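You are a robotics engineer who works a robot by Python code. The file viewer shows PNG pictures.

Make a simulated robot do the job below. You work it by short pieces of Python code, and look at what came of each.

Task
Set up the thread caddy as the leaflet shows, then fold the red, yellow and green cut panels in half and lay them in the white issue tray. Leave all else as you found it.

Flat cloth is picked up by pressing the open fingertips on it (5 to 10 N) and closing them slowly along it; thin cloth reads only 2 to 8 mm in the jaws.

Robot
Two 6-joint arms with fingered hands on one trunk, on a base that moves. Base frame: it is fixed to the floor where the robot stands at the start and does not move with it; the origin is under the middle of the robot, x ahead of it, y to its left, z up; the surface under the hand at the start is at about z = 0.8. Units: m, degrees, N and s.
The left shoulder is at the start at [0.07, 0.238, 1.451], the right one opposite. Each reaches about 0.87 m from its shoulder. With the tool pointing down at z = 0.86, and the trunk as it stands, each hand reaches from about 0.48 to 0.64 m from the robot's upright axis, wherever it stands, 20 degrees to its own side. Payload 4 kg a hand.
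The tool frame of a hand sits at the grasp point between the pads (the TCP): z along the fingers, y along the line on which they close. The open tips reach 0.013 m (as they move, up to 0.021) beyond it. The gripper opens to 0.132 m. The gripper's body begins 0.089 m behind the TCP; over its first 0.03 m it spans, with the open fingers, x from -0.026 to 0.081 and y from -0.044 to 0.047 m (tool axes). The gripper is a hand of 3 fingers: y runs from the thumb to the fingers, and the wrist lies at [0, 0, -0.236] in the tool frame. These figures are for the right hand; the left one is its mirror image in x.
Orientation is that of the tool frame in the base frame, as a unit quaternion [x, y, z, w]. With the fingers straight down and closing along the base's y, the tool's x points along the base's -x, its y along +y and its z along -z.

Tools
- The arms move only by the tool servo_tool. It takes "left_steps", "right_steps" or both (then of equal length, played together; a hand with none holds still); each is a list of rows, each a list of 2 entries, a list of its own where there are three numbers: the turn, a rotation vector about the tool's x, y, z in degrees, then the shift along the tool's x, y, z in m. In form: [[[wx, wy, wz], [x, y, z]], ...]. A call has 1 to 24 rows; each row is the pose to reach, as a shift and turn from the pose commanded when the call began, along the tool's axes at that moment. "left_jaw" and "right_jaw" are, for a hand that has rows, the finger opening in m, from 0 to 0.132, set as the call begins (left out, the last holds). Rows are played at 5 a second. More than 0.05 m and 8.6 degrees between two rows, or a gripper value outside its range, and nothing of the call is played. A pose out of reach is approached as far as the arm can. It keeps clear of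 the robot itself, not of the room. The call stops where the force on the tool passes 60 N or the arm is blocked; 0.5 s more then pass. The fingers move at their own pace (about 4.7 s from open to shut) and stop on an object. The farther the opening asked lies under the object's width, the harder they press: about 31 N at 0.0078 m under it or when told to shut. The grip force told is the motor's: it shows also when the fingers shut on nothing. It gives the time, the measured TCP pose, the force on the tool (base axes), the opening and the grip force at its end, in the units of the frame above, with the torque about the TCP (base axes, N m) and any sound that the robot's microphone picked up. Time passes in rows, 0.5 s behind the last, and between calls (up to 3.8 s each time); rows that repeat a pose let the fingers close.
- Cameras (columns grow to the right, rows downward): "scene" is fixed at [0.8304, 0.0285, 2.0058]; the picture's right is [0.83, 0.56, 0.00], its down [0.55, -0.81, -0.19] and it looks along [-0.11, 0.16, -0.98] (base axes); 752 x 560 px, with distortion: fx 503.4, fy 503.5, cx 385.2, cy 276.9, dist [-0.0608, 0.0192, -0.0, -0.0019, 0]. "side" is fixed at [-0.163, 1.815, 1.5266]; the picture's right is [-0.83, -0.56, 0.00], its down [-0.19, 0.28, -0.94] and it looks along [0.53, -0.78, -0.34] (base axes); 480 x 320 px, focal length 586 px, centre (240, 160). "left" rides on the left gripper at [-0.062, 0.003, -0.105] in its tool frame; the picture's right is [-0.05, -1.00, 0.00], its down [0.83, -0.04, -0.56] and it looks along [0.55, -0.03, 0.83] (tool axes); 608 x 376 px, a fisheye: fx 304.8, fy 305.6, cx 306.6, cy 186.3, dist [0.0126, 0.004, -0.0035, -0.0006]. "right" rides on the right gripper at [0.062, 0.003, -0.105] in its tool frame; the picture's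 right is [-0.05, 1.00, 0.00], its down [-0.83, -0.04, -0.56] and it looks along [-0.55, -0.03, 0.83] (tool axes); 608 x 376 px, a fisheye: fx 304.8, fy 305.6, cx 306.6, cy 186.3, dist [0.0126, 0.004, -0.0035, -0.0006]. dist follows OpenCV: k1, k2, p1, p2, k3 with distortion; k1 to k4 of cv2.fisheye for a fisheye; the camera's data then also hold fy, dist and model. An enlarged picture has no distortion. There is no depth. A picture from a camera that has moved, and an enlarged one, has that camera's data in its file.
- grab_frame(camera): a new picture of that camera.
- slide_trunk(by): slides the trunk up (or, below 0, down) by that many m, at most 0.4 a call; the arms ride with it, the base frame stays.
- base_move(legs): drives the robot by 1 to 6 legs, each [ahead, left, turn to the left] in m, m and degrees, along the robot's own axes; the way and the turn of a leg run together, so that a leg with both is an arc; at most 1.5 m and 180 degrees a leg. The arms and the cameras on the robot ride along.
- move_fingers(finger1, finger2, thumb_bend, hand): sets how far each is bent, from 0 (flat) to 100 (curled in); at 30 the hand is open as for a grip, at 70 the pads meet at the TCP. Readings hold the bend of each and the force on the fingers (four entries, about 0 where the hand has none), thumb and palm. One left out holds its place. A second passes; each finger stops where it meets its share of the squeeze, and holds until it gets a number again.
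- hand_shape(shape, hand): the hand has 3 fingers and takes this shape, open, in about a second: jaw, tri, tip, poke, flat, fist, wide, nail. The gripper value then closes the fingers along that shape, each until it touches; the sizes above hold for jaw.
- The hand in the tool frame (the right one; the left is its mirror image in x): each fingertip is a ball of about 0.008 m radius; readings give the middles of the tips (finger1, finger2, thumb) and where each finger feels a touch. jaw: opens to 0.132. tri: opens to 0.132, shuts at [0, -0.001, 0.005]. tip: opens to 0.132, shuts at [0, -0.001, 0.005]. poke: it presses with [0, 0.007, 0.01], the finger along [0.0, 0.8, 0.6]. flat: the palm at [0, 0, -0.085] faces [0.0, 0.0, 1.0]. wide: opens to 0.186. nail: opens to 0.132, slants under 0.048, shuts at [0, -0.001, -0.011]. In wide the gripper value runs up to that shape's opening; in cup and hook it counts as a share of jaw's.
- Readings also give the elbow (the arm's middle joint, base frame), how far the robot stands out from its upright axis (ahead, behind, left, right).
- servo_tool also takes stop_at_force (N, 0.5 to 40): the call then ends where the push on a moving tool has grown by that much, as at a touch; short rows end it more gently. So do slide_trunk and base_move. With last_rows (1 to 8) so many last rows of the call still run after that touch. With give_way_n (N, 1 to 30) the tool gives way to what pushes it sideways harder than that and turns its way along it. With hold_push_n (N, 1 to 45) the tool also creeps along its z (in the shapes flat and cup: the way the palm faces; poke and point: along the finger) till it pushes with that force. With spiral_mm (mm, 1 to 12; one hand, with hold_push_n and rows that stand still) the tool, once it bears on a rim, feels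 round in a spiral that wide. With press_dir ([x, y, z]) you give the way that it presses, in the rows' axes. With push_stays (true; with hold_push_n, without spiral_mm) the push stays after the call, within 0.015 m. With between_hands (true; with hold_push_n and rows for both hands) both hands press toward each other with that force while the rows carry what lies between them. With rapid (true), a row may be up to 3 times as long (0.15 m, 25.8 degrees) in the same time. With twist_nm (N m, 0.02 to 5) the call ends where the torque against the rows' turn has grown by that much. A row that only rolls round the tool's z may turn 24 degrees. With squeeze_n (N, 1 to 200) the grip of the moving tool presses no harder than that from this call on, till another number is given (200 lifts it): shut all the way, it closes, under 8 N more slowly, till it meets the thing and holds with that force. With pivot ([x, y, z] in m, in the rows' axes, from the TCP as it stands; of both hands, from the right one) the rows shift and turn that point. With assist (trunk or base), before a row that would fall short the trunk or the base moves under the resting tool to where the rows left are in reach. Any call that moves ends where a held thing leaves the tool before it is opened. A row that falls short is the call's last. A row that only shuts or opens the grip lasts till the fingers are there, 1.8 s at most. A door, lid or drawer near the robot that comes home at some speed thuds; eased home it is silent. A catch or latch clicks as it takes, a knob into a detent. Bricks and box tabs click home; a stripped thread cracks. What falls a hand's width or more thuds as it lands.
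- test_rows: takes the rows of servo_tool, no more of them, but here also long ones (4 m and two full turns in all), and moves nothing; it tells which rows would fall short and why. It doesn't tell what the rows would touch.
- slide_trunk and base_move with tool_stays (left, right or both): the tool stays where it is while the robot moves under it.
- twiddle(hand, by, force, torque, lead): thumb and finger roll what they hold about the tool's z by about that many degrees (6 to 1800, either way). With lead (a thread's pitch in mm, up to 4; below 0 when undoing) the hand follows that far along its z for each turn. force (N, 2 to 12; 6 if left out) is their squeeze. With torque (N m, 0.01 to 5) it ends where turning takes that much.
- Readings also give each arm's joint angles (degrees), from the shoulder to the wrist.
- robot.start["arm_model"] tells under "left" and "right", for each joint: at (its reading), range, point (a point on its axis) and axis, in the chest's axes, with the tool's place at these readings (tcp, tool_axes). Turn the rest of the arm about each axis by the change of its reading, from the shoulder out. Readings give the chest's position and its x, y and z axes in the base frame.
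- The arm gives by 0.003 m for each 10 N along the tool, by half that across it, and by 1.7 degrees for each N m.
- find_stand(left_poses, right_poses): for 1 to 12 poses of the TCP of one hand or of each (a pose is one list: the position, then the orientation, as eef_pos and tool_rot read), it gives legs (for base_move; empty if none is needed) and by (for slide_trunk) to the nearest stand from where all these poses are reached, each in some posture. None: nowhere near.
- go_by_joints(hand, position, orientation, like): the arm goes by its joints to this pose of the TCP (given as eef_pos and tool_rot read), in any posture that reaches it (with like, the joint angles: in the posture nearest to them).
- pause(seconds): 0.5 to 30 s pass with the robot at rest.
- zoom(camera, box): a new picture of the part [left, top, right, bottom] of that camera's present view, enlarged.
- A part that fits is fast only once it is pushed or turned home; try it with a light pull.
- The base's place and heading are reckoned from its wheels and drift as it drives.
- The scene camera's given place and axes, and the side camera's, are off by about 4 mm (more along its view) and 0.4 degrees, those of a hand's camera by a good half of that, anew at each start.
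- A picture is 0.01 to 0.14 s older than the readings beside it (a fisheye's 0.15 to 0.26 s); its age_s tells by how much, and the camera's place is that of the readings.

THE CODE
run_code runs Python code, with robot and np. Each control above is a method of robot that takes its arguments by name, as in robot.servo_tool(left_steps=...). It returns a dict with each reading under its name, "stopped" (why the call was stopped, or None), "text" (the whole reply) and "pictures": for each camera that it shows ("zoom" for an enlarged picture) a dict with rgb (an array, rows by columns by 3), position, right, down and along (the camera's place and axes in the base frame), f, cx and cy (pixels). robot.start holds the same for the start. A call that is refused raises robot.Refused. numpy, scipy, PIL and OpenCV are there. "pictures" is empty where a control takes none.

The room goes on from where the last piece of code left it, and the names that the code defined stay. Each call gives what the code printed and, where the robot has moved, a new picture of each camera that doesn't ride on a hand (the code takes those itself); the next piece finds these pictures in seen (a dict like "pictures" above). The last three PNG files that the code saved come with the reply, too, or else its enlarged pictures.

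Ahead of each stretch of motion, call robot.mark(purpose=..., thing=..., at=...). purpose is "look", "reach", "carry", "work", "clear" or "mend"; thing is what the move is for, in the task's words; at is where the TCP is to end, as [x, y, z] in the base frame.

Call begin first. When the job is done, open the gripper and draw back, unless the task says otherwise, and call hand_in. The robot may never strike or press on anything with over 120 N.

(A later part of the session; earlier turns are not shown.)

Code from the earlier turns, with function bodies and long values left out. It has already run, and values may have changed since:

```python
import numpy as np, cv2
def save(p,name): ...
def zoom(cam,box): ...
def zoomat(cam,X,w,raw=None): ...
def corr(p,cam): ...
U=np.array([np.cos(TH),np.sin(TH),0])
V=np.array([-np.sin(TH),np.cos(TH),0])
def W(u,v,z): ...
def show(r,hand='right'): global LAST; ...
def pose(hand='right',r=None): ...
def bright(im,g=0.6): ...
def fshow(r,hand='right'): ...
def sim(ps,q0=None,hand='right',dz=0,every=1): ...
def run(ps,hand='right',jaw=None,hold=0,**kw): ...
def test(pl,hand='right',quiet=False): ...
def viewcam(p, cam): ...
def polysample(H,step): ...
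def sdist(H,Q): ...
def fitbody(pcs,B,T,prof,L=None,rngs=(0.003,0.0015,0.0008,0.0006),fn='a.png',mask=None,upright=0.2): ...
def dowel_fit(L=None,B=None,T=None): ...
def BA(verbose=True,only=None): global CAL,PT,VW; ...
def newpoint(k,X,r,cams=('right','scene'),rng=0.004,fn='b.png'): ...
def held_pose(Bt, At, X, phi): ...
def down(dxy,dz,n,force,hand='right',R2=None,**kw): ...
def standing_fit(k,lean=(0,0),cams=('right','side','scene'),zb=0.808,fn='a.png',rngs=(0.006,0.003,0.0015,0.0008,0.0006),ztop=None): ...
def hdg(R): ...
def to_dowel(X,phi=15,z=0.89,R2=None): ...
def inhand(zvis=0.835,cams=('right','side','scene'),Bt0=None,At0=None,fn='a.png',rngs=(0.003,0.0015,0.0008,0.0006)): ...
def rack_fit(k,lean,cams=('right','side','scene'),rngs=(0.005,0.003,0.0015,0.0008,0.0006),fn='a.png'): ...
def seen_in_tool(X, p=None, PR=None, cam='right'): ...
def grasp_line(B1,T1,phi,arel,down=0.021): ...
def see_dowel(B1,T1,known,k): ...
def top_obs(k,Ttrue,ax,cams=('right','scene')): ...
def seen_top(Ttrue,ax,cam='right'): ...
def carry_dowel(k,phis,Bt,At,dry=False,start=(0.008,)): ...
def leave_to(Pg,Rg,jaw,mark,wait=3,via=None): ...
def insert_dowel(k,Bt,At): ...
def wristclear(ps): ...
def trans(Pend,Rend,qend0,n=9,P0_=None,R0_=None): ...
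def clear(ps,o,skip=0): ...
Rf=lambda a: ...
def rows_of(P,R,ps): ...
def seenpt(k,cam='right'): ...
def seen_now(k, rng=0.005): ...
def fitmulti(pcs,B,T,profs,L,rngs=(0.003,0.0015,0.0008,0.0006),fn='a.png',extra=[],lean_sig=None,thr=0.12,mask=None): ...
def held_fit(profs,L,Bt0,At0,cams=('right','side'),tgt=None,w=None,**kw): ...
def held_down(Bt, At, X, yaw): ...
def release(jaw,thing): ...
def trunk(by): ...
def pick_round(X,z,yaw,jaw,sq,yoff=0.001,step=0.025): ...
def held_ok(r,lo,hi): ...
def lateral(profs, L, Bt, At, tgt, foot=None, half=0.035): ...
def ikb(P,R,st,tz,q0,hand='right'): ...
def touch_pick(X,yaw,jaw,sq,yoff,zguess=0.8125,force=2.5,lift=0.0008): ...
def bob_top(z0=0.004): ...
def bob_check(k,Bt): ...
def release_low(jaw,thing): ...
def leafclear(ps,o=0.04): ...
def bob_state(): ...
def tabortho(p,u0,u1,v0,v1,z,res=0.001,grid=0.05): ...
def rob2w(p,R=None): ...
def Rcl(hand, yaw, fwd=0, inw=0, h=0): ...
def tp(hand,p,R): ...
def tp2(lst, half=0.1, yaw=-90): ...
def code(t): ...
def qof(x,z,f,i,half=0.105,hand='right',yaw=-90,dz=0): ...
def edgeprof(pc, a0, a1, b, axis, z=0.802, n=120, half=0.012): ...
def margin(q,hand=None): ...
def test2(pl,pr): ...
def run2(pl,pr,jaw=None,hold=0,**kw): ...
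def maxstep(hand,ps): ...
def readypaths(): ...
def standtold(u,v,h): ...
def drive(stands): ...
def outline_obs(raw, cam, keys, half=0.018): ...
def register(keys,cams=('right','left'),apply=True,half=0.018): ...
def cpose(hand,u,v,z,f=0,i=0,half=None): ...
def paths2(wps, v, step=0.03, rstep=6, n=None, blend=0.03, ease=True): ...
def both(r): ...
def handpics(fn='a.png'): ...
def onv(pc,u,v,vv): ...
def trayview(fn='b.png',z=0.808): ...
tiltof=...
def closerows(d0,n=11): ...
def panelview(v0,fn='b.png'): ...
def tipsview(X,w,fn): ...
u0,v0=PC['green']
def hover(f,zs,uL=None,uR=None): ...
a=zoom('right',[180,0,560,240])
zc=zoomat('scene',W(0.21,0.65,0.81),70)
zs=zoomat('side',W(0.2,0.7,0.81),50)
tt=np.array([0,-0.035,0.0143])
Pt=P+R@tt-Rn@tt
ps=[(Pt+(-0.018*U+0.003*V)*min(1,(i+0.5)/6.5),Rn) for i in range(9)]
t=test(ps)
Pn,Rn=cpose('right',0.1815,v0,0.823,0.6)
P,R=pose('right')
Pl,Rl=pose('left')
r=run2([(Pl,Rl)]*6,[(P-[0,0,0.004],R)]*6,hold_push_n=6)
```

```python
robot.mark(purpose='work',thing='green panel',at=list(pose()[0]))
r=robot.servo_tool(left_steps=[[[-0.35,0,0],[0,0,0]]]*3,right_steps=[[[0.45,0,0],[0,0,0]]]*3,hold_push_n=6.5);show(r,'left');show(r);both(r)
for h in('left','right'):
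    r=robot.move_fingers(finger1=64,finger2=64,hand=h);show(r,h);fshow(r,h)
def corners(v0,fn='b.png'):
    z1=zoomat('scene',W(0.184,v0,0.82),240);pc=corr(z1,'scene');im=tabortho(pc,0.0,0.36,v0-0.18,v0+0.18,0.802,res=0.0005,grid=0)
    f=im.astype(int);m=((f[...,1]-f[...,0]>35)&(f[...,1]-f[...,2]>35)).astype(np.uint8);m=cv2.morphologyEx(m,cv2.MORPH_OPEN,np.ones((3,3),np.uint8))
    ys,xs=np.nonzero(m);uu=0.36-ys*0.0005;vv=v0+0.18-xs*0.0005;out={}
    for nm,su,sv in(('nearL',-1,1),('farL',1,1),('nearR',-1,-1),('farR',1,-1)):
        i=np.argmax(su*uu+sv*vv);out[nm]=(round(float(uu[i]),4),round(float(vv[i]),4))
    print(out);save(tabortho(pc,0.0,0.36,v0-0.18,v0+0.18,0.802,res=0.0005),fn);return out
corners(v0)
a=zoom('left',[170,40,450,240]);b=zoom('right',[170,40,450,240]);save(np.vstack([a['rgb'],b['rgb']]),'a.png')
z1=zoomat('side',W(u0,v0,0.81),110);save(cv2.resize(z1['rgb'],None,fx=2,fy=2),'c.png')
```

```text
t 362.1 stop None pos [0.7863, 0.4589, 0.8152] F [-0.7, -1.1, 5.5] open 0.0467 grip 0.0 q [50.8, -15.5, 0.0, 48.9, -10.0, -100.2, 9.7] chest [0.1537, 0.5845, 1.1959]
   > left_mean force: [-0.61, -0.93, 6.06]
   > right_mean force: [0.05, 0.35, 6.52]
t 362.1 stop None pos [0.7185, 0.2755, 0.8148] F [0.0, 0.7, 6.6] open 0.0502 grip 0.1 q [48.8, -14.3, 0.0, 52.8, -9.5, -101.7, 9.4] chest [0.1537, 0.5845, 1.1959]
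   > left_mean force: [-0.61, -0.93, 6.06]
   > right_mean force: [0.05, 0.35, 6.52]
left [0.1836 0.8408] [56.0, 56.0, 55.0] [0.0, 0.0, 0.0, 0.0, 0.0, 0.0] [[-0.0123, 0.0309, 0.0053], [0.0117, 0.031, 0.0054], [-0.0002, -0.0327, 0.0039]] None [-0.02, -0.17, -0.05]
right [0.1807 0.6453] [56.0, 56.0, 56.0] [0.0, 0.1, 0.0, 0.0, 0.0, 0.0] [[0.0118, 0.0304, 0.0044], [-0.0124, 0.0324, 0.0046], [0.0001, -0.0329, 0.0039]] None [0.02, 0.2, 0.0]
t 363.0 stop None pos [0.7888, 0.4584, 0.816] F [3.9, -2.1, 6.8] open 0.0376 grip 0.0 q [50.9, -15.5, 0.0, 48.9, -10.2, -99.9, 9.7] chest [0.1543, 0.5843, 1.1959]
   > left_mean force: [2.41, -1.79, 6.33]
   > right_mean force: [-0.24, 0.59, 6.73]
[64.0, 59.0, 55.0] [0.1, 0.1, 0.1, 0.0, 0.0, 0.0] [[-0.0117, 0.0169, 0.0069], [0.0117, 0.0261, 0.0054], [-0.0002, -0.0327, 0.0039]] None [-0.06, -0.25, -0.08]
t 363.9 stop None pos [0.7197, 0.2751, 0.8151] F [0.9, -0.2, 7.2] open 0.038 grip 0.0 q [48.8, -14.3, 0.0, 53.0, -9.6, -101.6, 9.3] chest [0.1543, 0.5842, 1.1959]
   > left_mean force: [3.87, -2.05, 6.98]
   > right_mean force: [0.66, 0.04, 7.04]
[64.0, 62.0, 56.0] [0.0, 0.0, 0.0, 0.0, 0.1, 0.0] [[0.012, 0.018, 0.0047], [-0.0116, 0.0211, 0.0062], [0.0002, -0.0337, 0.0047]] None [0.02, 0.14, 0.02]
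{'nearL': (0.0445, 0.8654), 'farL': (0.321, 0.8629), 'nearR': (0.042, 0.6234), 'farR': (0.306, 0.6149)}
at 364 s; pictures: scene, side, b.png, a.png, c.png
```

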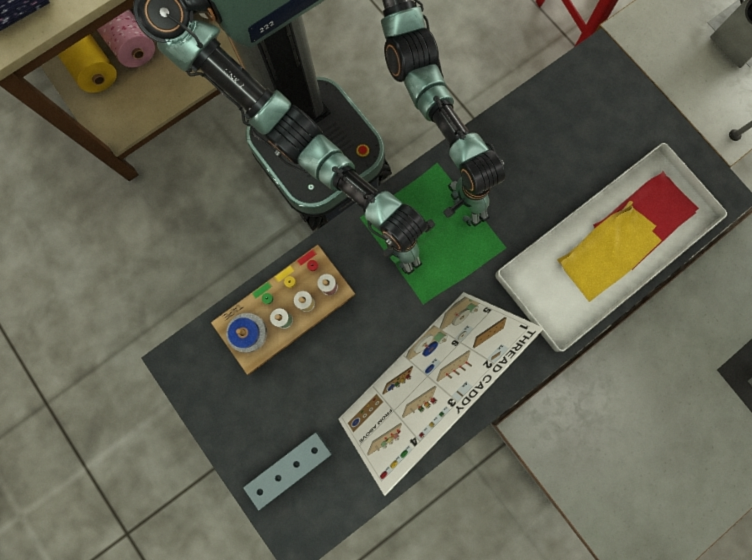

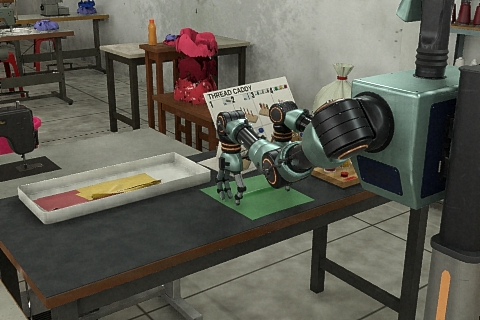

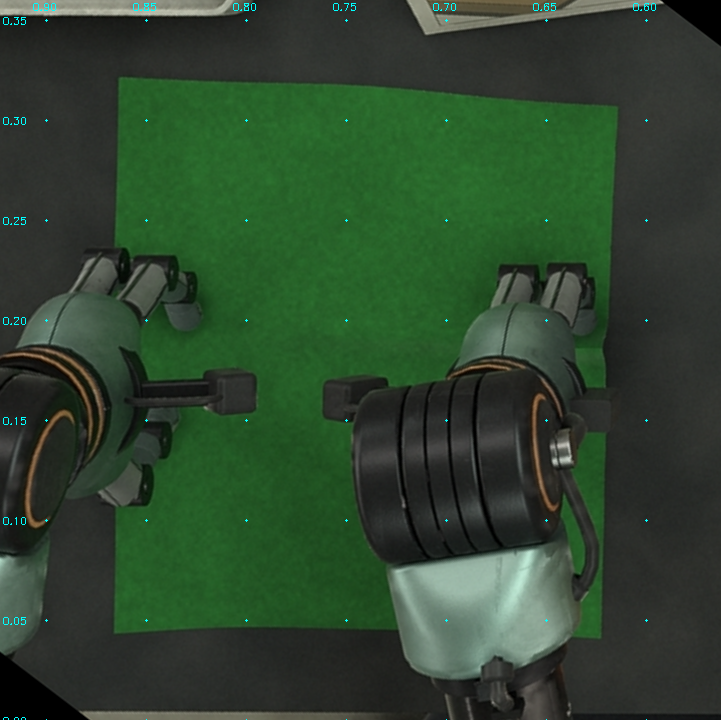

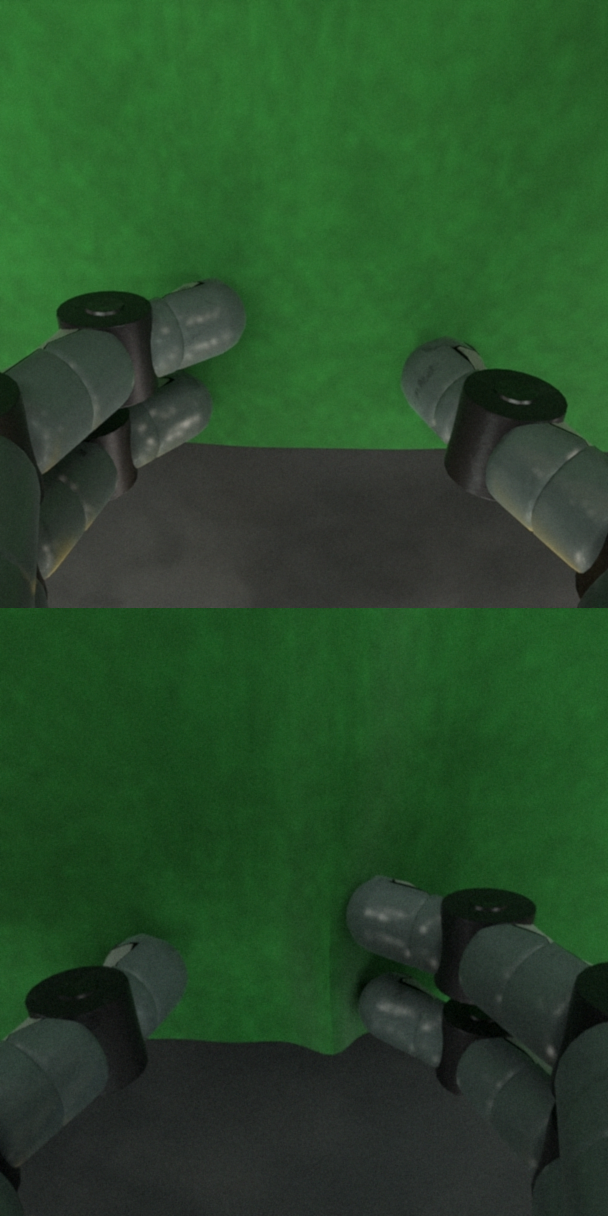

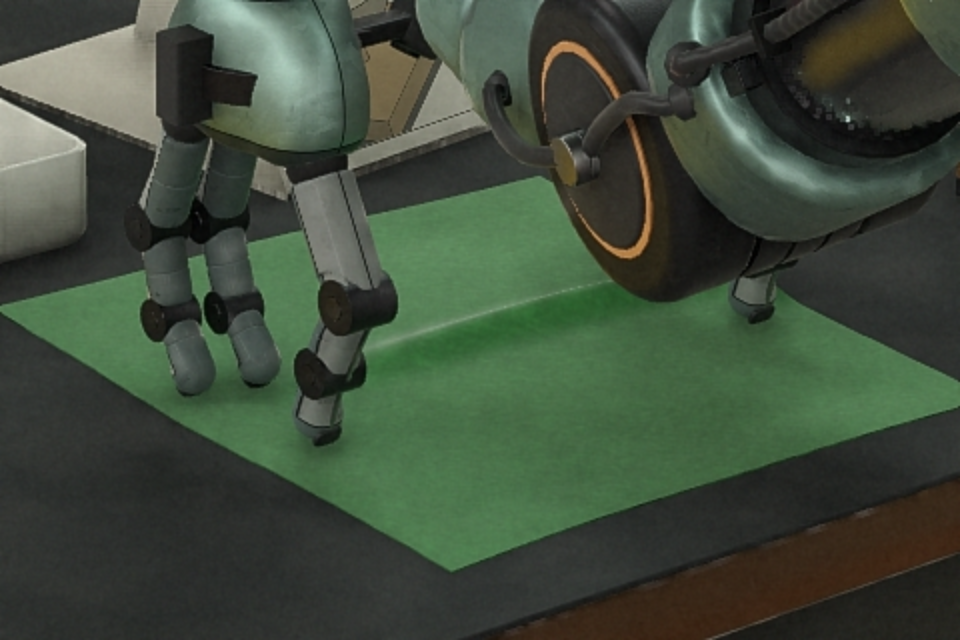

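```python
r=robot.servo_tool(left_steps=[[[-0.9,0,0],[0,0,0]]]*4,hold_push_n=5);show(r,'left');fshow(r,'left');print(tiltof('left'))
corners(v0)
a=zoom('left',[170,40,450,240]);b=zoom('right',[170,40,450,240]);save(np.vstack([a['rgb'],b['rgb']]),'a.png')
z1=zoomat('side',W(u0,v0,0.81),110);save(cv2.resize(z1['rgb'],None,fx=2,fy=2),'c.png')
```

```text
t 364.9 stop None pos [0.7885, 0.4592, 0.8155] F [2.6, -1.6, 5.3] open 0.0372 grip 0.1 q [49.8, -15.7, 0.0, 50.8, -10.7, -99.9, 9.3] chest [0.1544, 0.5843, 1.1958]
   > left_mean force: [2.81, -1.65, 5.18]
   > right_mean force: [0.73, -0.14, 6.91]
[64.0, 60.0, 55.0] [0.0, 0.1, 0.0, 0.0, 0.0, 0.1] [[-0.0117, 0.0169, 0.0069], [0.0119, 0.0241, 0.0058], [-0.0002, -0.0327, 0.0039]] None [-0.01, -0.19, -0.06]
[1.37 0.13]
{'nearL': (0.0445, 0.8654), 'farL': (0.319, 0.8634), 'nearR': (0.0415, 0.6234), 'farR': (0.306, 0.6149)}
at 365 s; pictures: scene, side, b.png, a.png, c.png
```

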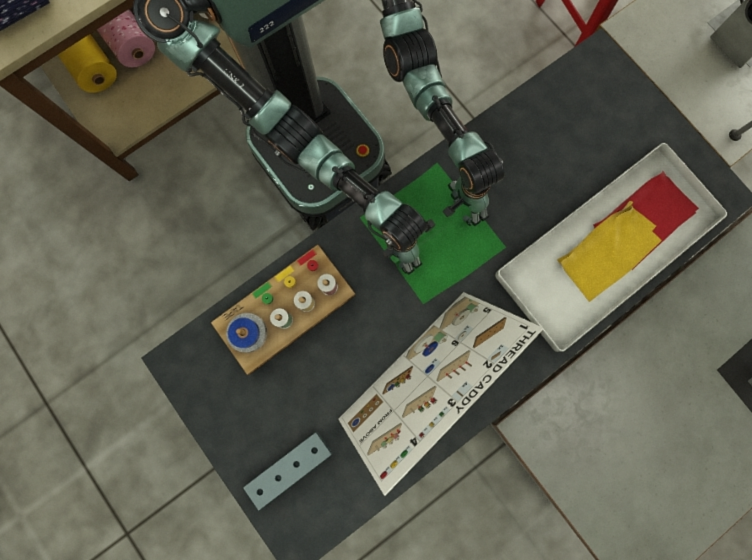

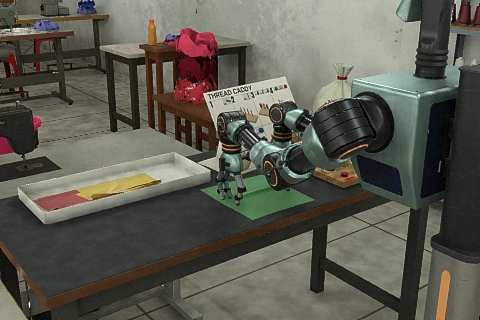

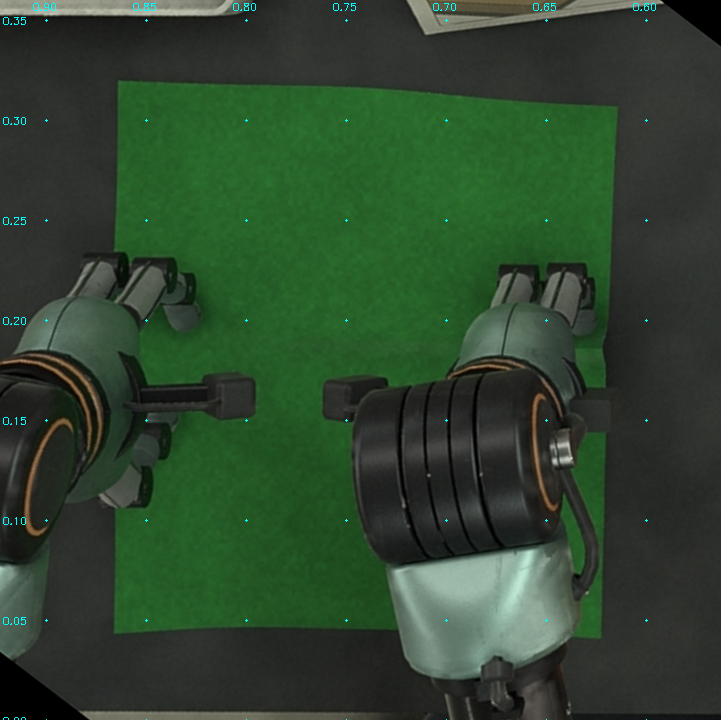

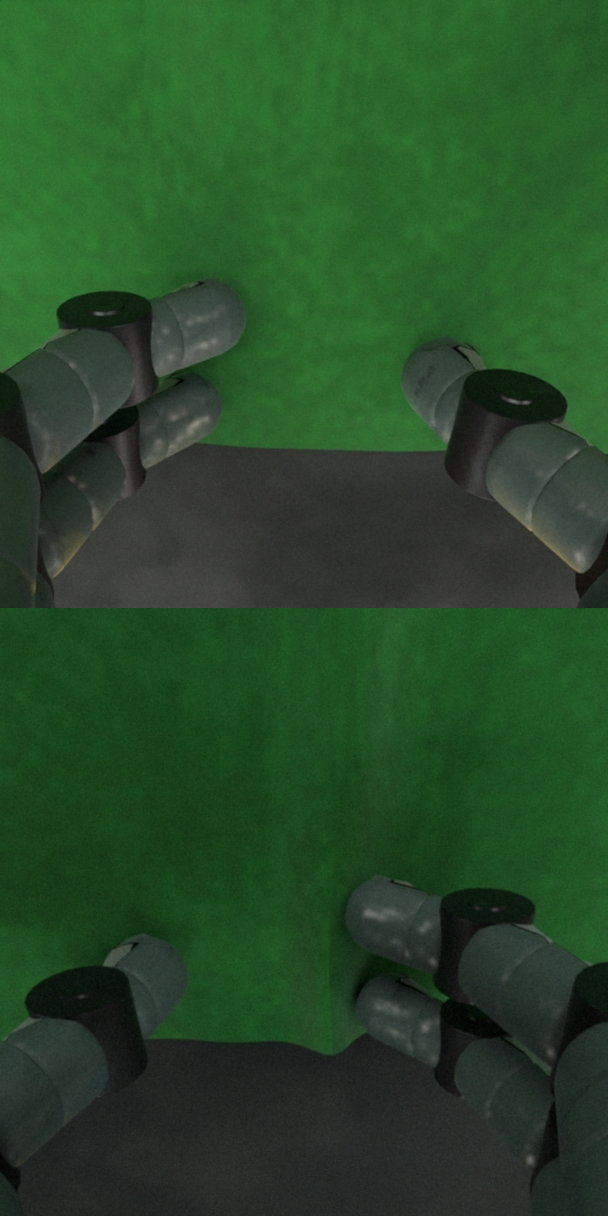

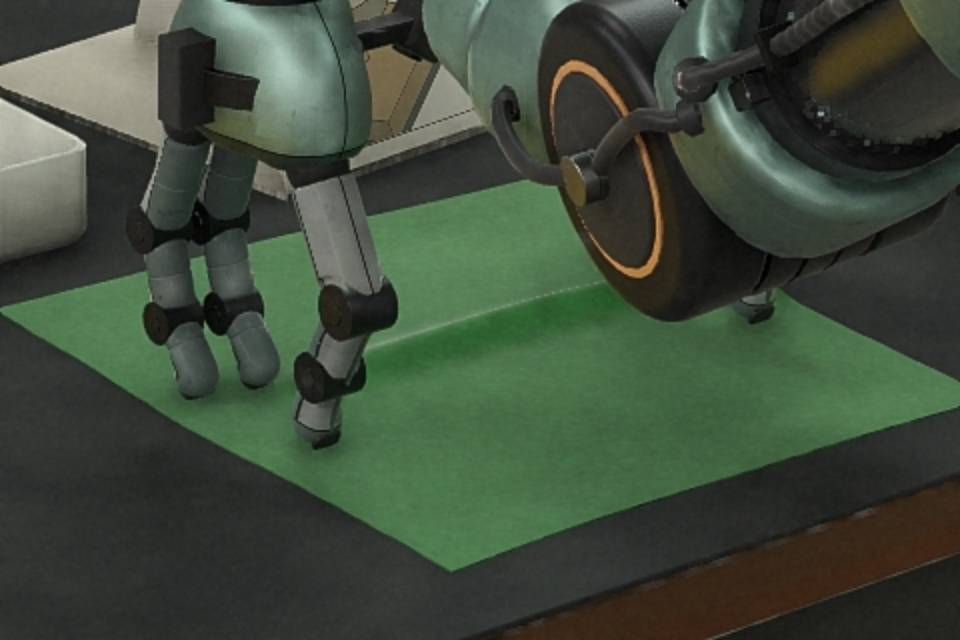

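```python
r=robot.servo_tool(left_steps=[[[-1.1,0,0],[0,0,0]]]*4,hold_push_n=5);show(r,'left');fshow(r,'left');print(tiltof('left'))
r=robot.move_fingers(thumb_bend=72,hand='right');show(r);both(r)
corners(v0)
a=zoom('left',[170,40,450,240]);b=zoom('right',[170,40,450,240]);save(np.vstack([a['rgb'],b['rgb']]),'a.png')
z1=zoomat('side',W(u0,v0,0.81),110);save(cv2.resize(z1['rgb'],None,fx=2,fy=2),'c.png')
```

```text
t 365.9 stop None pos [0.7871, 0.4601, 0.815] F [1.6, -1.2, 5.0] open 0.0365 grip 1.7 q [48.7, -15.8, 0.0, 52.6, -10.9, -100.1, 9.6] chest [0.1542, 0.5844, 1.1958]
   > left_mean force: [1.42, -0.91, 5.03]
   > right_mean force: [0.64, -0.28, 6.75]
[64.0, 62.0, 56.0] [0.0, 0.0, 0.1, 0.1, 2.3, 0.0] [[-0.0117, 0.0169, 0.0069], [0.0119, 0.0202, 0.0061], [0.0002, -0.0318, 0.0043]] [None, None, [0.0008, -0.035, 0.0135]] [0.07, 0.08, -0.02]
[ 2.   -0.17]
t 367.1 stop None pos [0.719, 0.2757, 0.8141] F [-0.6, 1.5, 4.0] open 0.0106 grip 0.1 q [48.9, -14.3, 0.0, 52.6, -9.4, -101.6, 9.4] chest [0.1541, 0.5845, 1.1958]
   > left_mean force: [1.13, -0.82, 4.42]
   > right_mean force: [-2.45, 1.16, 7.09]
left [0.1837 0.8423] [64.0, 63.0, 55.0] [0.1, 0.1, 0.0, 0.0, 3.4, 0.0] [[-0.0117, 0.0179, 0.0044], [0.0123, 0.0188, 0.005], [0.0002, -0.0318, 0.0043]] [None, None, [0.0015, -0.0348, 0.0134]] [0.04, 0.12, -0.01]
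right [0.1811 0.6456] [65.0, 65.0, 71.0] [0.0, 0.1, 0.0, 0.0, 0.1, 0.1] [[0.0114, 0.0175, 0.0053], [-0.0118, 0.0163, 0.0048], [-0.0001, -0.0058, 0.0032]] None [-0.03, -0.03, 0.01]
{'nearL': (0.0435, 0.8574), 'farL': (0.3125, 0.8659), 'nearR': (0.0725, 0.6109), 'farR': (0.3035, 0.6169)}
at 367 s; pictures: scene, side, b.png, a.png, c.png
```

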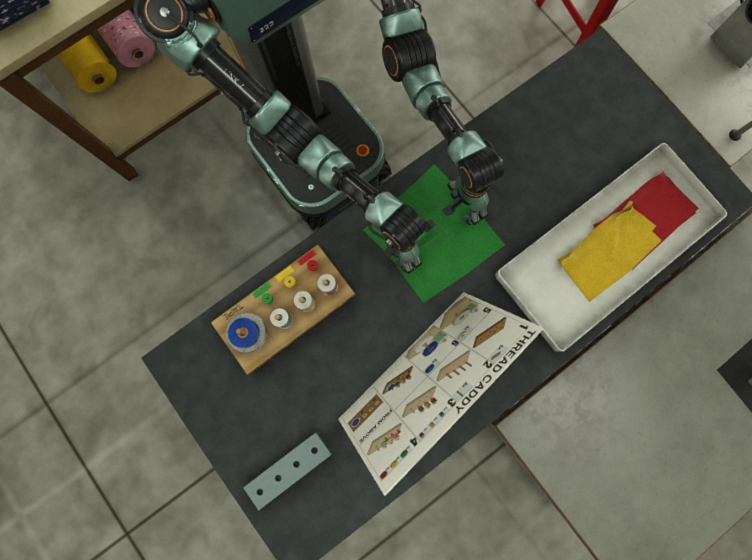

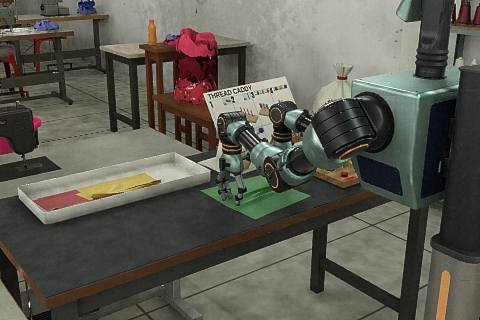

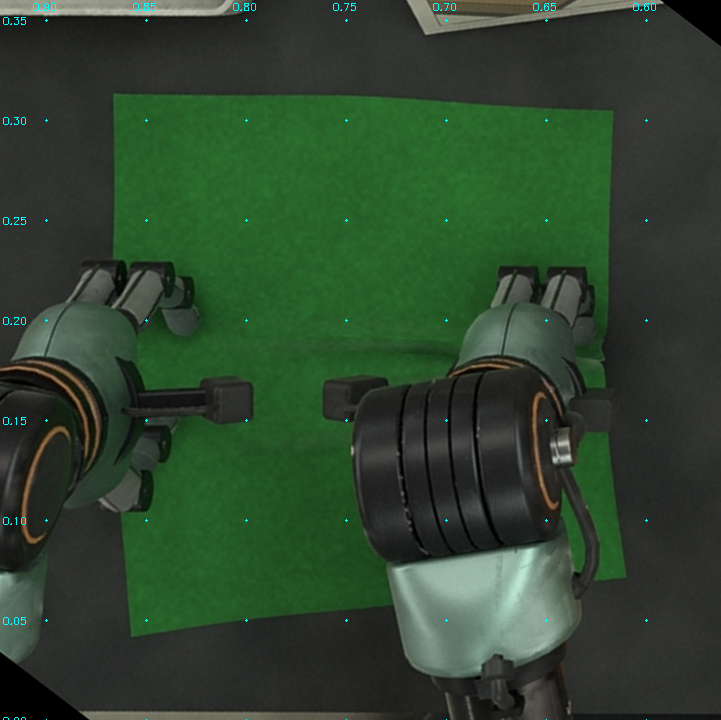

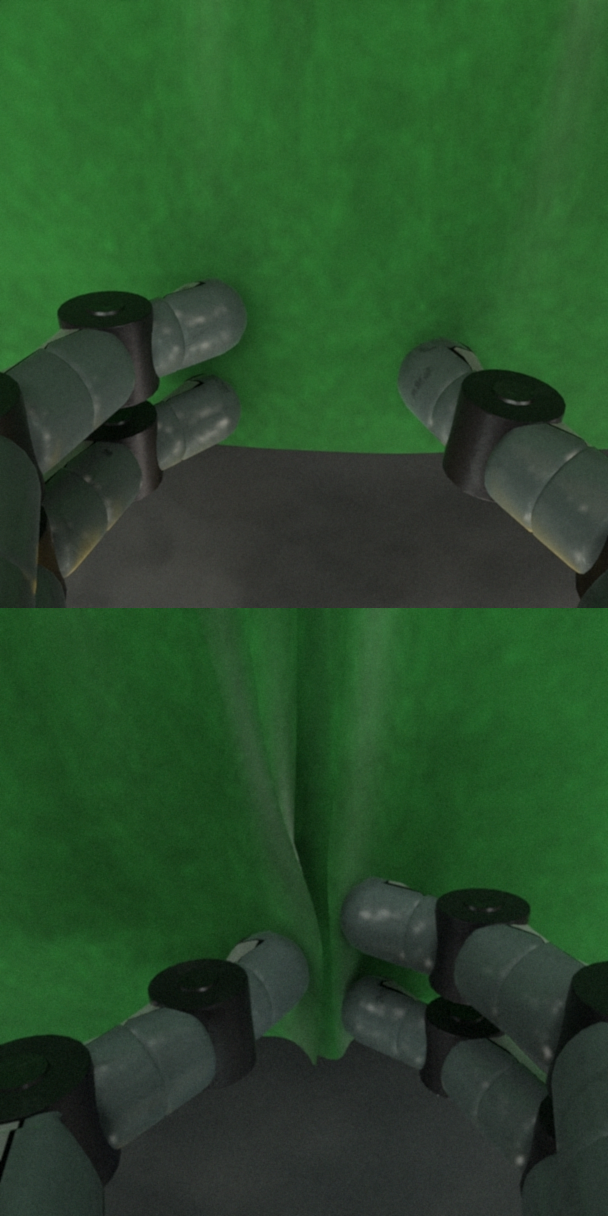

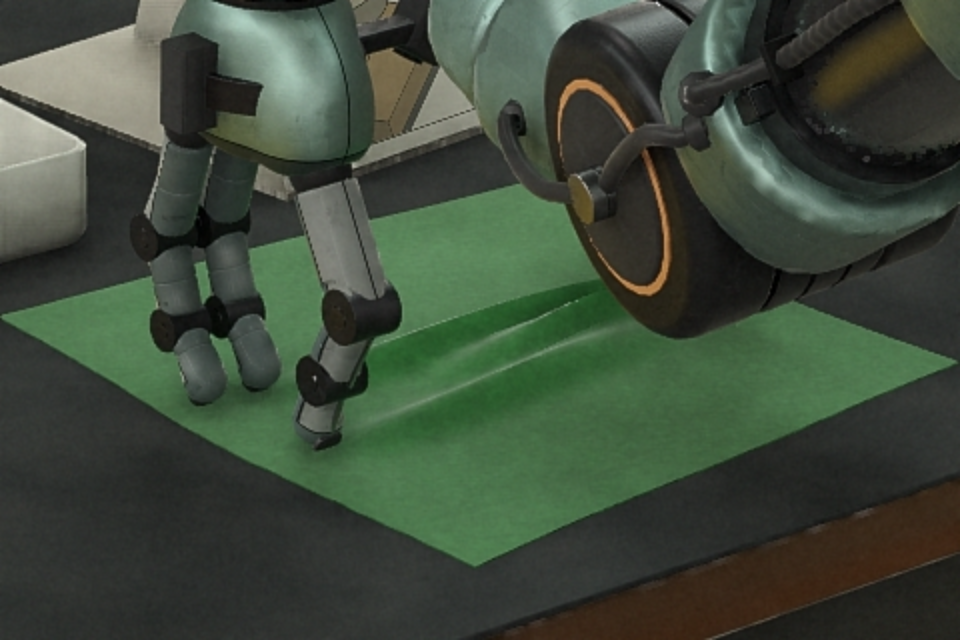

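```python
r=robot.servo_tool(left_steps=[[[0.3,0,0],[0,0,0]]]*3,hold_push_n=5);show(r,'left');fshow(r,'left');print(tiltof('left'))
r=robot.move_fingers(finger1=73,finger2=73,hand='left');show(r,'left');both(r)
corners(v0)
a=zoom('left',[170,40,450,240]);b=zoom('right',[170,40,450,240]);save(np.vstack([a['rgb'],b['rgb']]),'a.png')
z1=zoomat('side',W(u0,v0+0.05,0.81),80);save(cv2.resize(z1['rgb'],None,fx=2,fy=2),'c.png')
```

```text
t 367.9 stop None pos [0.7869, 0.4603, 0.8149] F [0.7, -0.8, 4.8] open 0.0365 grip 1.4 q [48.8, -15.7, 0.0, 52.4, -10.8, -100.2, 9.6] chest [0.1542, 0.5845, 1.1958]
   > left_mean force: [0.69, -0.7, 4.78]
   > right_mean force: [-0.78, 1.57, 4.11]
[64.0, 63.0, 55.0] [0.0, 0.1, 0.1, 0.0, 3.2, 0.0] [[-0.0117, 0.0179, 0.0044], [0.0123, 0.0188, 0.005], [0.0002, -0.0318, 0.0043]] [None, None, [0.0003, -0.0349, 0.0136]] [0.04, 0.1, -0.02]
[ 1.74 -0.13]
t 368.8 stop None pos [0.787, 0.46, 0.8147] F [-0.1, 0.3, 6.0] open 0.0217 grip 2.5 q [49.3, -15.7, 0.0, 51.5, -10.7, -100.1, 9.4] chest [0.154, 0.5846, 1.1959]
   > left_mean force: [0.47, -0.34, 4.93]
   > right_mean force: [-0.62, 1.35, 4.13]
left [0.1839 0.8421] [73.0, 73.0, 55.0] [0.0, 0.0, 0.0, 0.0, 5.6, 0.0] [[-0.0125, 0.0026, 0.0024], [0.0116, 0.0038, 0.0019], [0.0002, -0.0318, 0.0043]] [None, None, [-0.0008, -0.0353, 0.0131]] [0.07, 0.22, -0.02]
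right [0.1811 0.6456] [65.0, 65.0, 71.0] [0.0, 0.0, 0.0, 0.0, 0.1, 0.1] [[0.0114, 0.0175, 0.0053], [-0.0118, 0.0163, 0.0048], [-0.0001, -0.0058, 0.0032]] None [-0.05, -0.06, 0.01]
{'nearL': (0.043, 0.8569), 'farL': (0.3115, 0.8659), 'nearR': (0.0725, 0.6109), 'farR': (0.3045, 0.6184)}
at 369 s; pictures: scene, side, b.png, a.png, c.png
```

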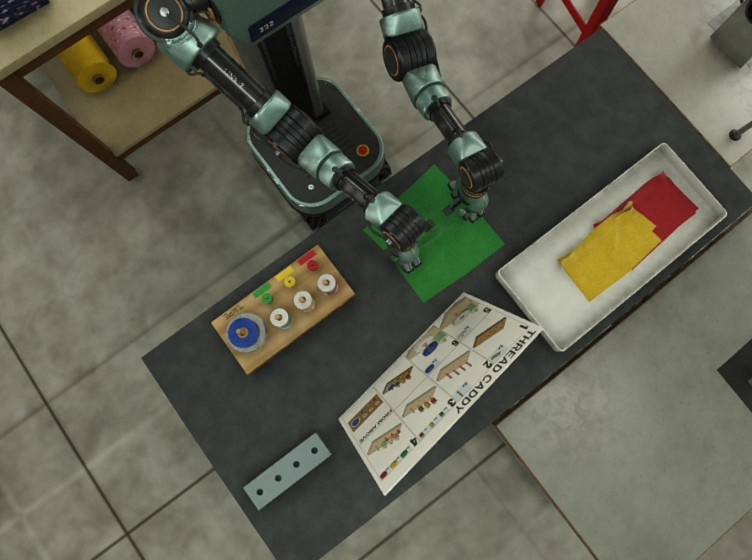

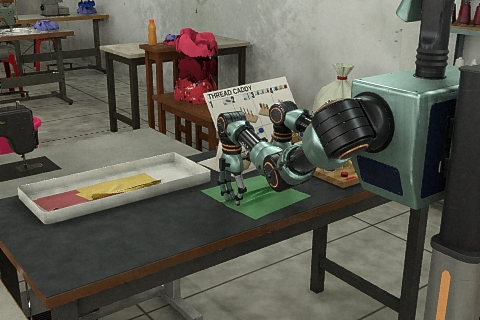

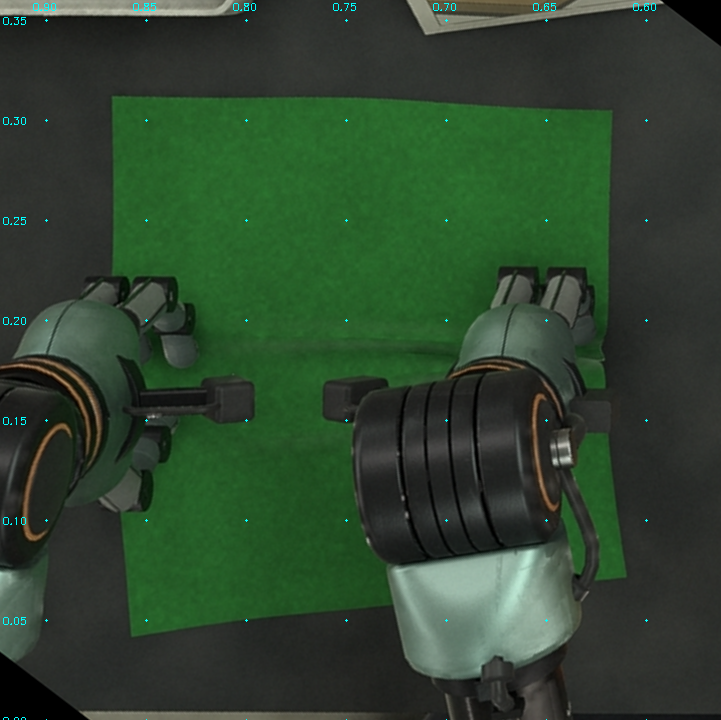

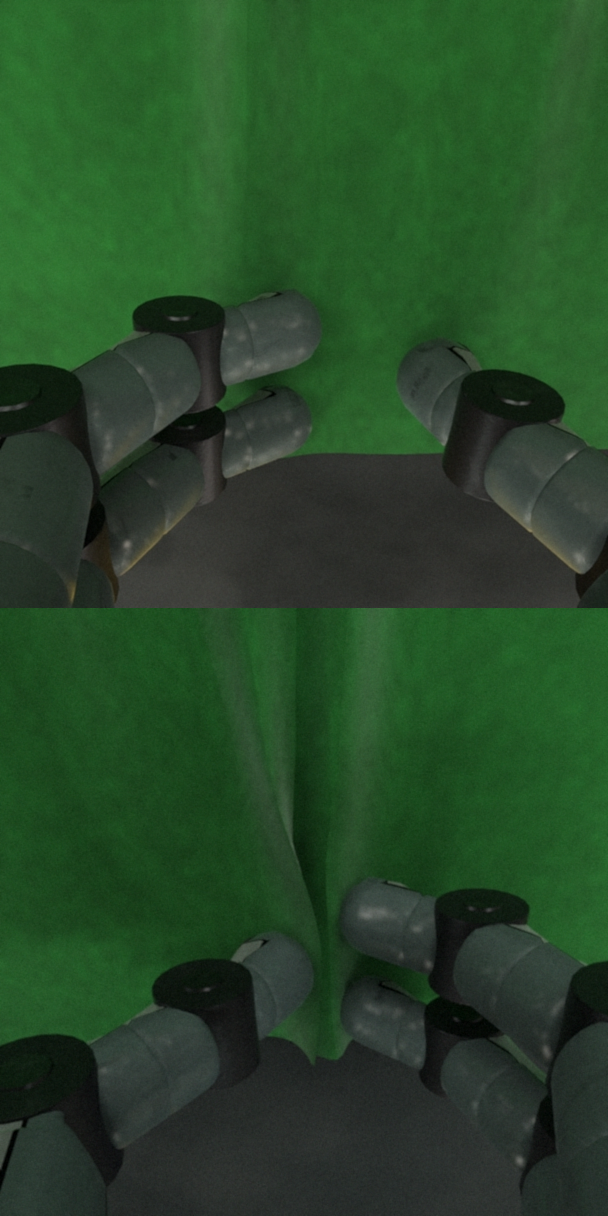

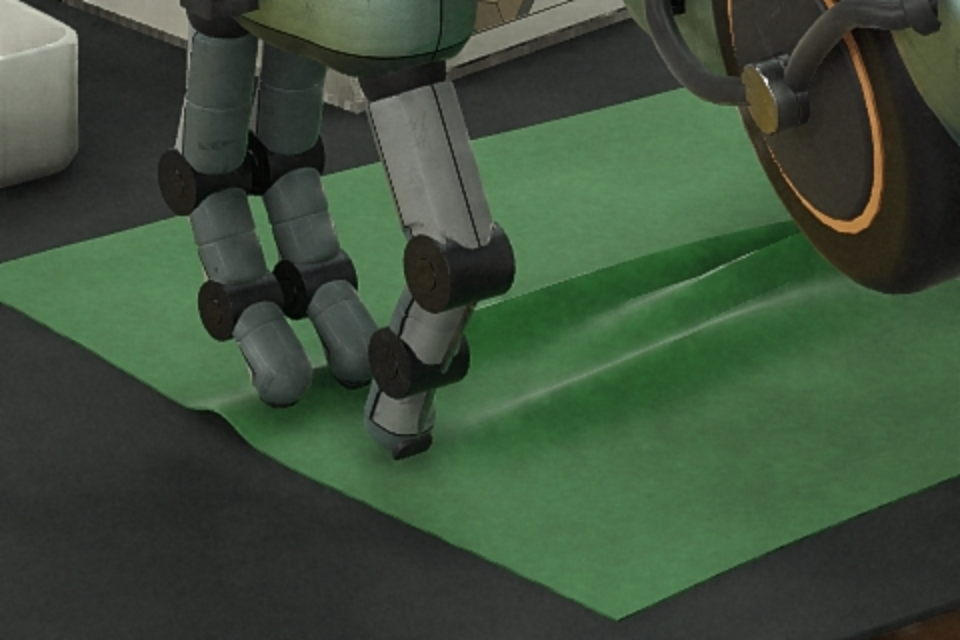

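```python
P,R=pose('left');_,Rn=cpose('left',u0,v0,0.8,1.1)
robot.mark(purpose='mend',thing='green panel',at=list(P))
r=run([(P+[0,0,0.006],R),(P+[0,0,0.010],Rn)],'left')
r=robot.move_fingers(finger1=62,finger2=62,hand='left');show(r,'left');fshow(r,'left')
P,R=pose('left')
r=run([(P-[0,0,0.004],R)]+[(P-[0,0,0.006],R)]*5,'left',hold_push_n=5);fshow(r,'left');print(tiltof('left'))
corners(v0)
a=zoom('left',[170,40,450,240]);save(a['rgb'],'a.png')
z1=zoomat('side',W(u0,v0+0.05,0.81),80);save(cv2.resize(z1['rgb'],None,fx=2,fy=2),'c.png')
```

```text
t 370.2 stop stopped in row 2 (left hand): the held thing left the tool; the commanded pose is now the measured one pos [0.7863, 0.4591, 0.822] F [0.0, 0.0, 0.0] open 0.022 grip 0.0 q [49.3, -16.0, 0.0, 53.0, -10.9, -101.5, 9.8] chest [0.1554, 0.584, 1.1957]
t 371.0 stop None pos [0.7861, 0.4591, 0.8219] F [0.1, 0.0, -0.2] open 0.0403 grip 0.0 q [49.3, -16.0, 0.0, 53.0, -10.9, -101.5, 9.8] chest [0.1553, 0.5841, 1.1958]
   > left_mean force: [0.05, 0.02, 0.01]
   > right_mean force: [-0.14, 0.25, 1.41]
[62.0, 62.0, 55.0] [0.0, 0.0, 0.0, 0.1, 0.0, 0.0] [[-0.0127, 0.0207, 0.0054], [0.0122, 0.0222, 0.0054], [0.0003, -0.0333, 0.0042]] None [0.0, 0.02, 0.0]
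t 372.4 stop None pos [0.7865, 0.4592, 0.8148] F [-0.3, 0.5, 4.1] open 0.0407 grip 0.0 q [49.5, -15.7, 0.0, 51.2, -10.6, -100.2, 9.9] chest [0.1544, 0.5844, 1.1958]
   > left_mean force: [-0.53, 0.51, 6.26]
   > right_mean force: [-0.02, 0.08, 1.24]
[62.0, 62.0, 55.0] [0.0, 0.0, 0.1, 0.1, 0.0, 0.1] [[-0.0127, 0.0207, 0.0054], [0.0122, 0.0222, 0.0054], [0.0003, -0.0333, 0.0042]] None [0.05, 0.13, -0.03]
[ 1.24 -0.05]
{'nearL': (0.0425, 0.8564), 'farL': (0.3115, 0.8659), 'nearR': (0.073, 0.6104), 'farR': (0.3045, 0.6184)}
at 372 s; pictures: scene, side, b.png, a.png, c.png
```

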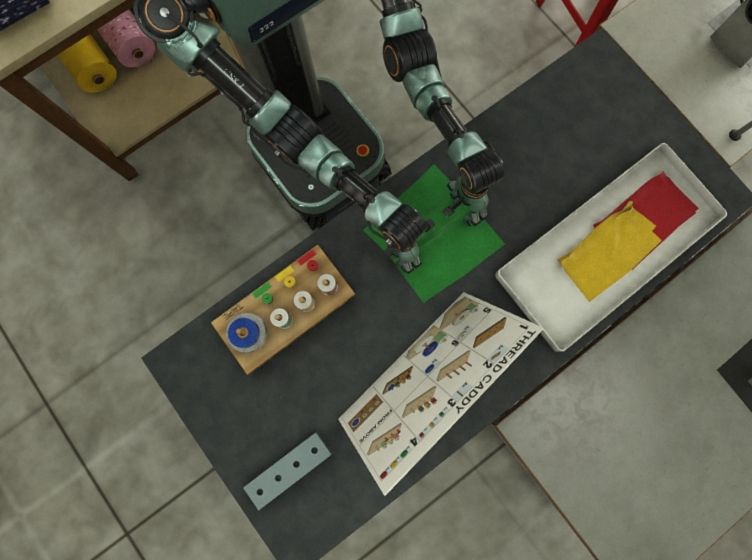

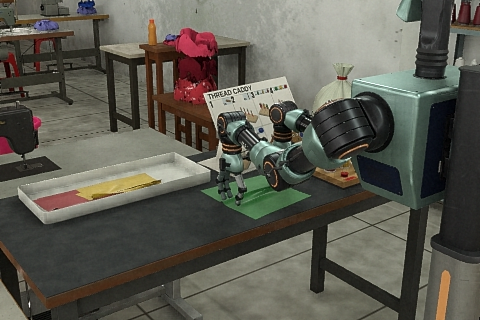

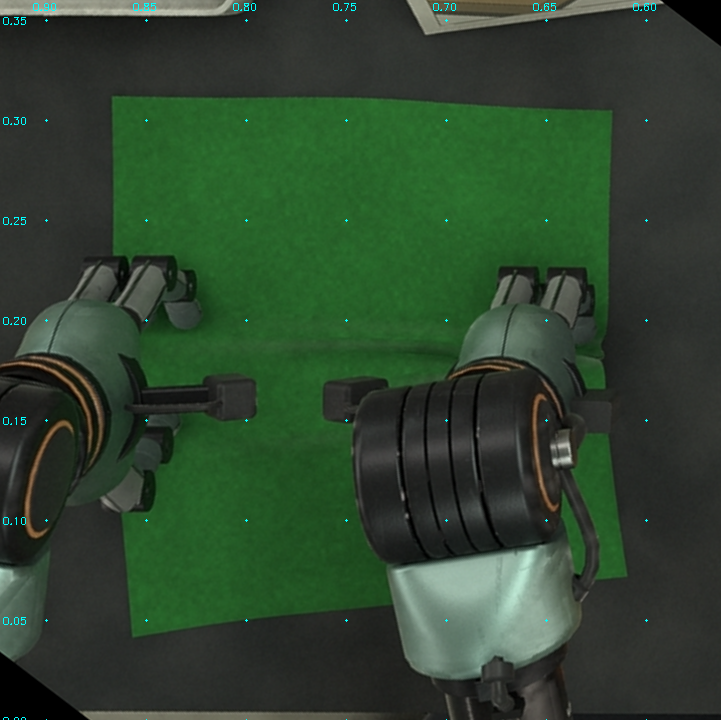

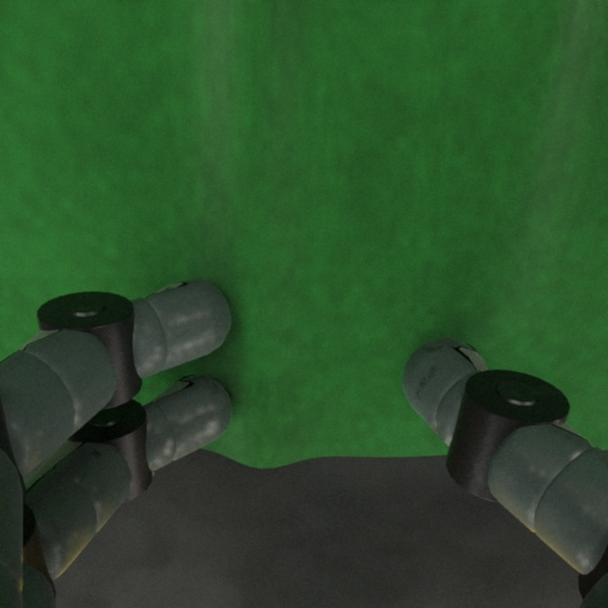

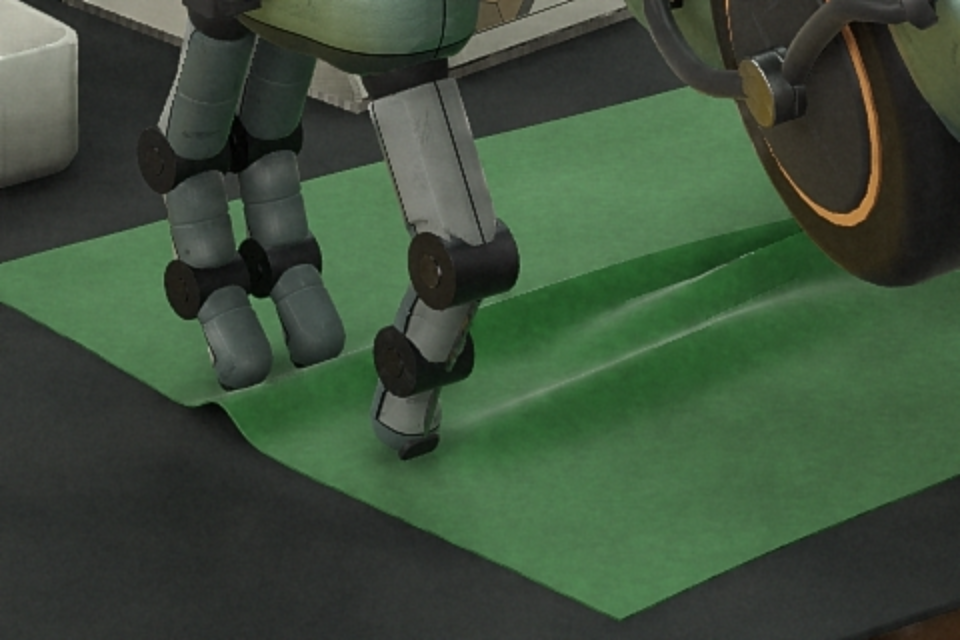

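```python
robot.mark(purpose='work',thing='green panel',at=list(pose('left')[0]))
r=robot.move_fingers(thumb_bend=73,hand='left');show(r,'left');both(r)
corners(v0)
a=zoom('left',[170,40,450,240]);b=zoom('right',[170,40,450,240]);save(np.vstack([a['rgb'],b['rgb']]),'a.png')
z1=zoomat('side',W(u0,v0+0.05,0.81),80);save(cv2.resize(z1['rgb'],None,fx=2,fy=2),'c.png')
```

```text
t 373.7 stop None pos [0.7866, 0.4587, 0.8141] F [-0.7, -0.4, 2.6] open 0.0114 grip 0.0 q [49.1, -15.9, 0.0, 51.8, -10.8, -100.1, 9.9] chest [0.1548, 0.5841, 1.1958]
   > left_mean force: [-1.35, 0.29, 4.05]
   > right_mean force: [-0.03, 0.38, 1.35]
left [0.1839 0.8407] [62.0, 63.0, 74.0] [0.0, 0.0, 0.0, 0.0, 0.0, 0.1] [[-0.0126, 0.0225, 0.0046], [0.0122, 0.0204, 0.0046], [-0.0001, -0.0016, 0.0009]] None [-0.01, -0.04, -0.02]
right [0.1813 0.6455] [64.0, 65.0, 71.0] [0.0, 0.1, 0.0, 0.0, 0.0, 0.0] [[0.0113, 0.0166, 0.0055], [-0.0121, 0.0173, 0.0051], [0.0006, -0.0049, 0.0028]] None [-0.01, 0.0, 0.0]
{'nearL': (0.0875, 0.8774), 'farL': (0.3115, 0.8664), 'nearR': (0.075, 0.6324), 'farR': (0.3045, 0.6184)}
at 374 s; pictures: scene, side, b.png, a.png, c.png
```

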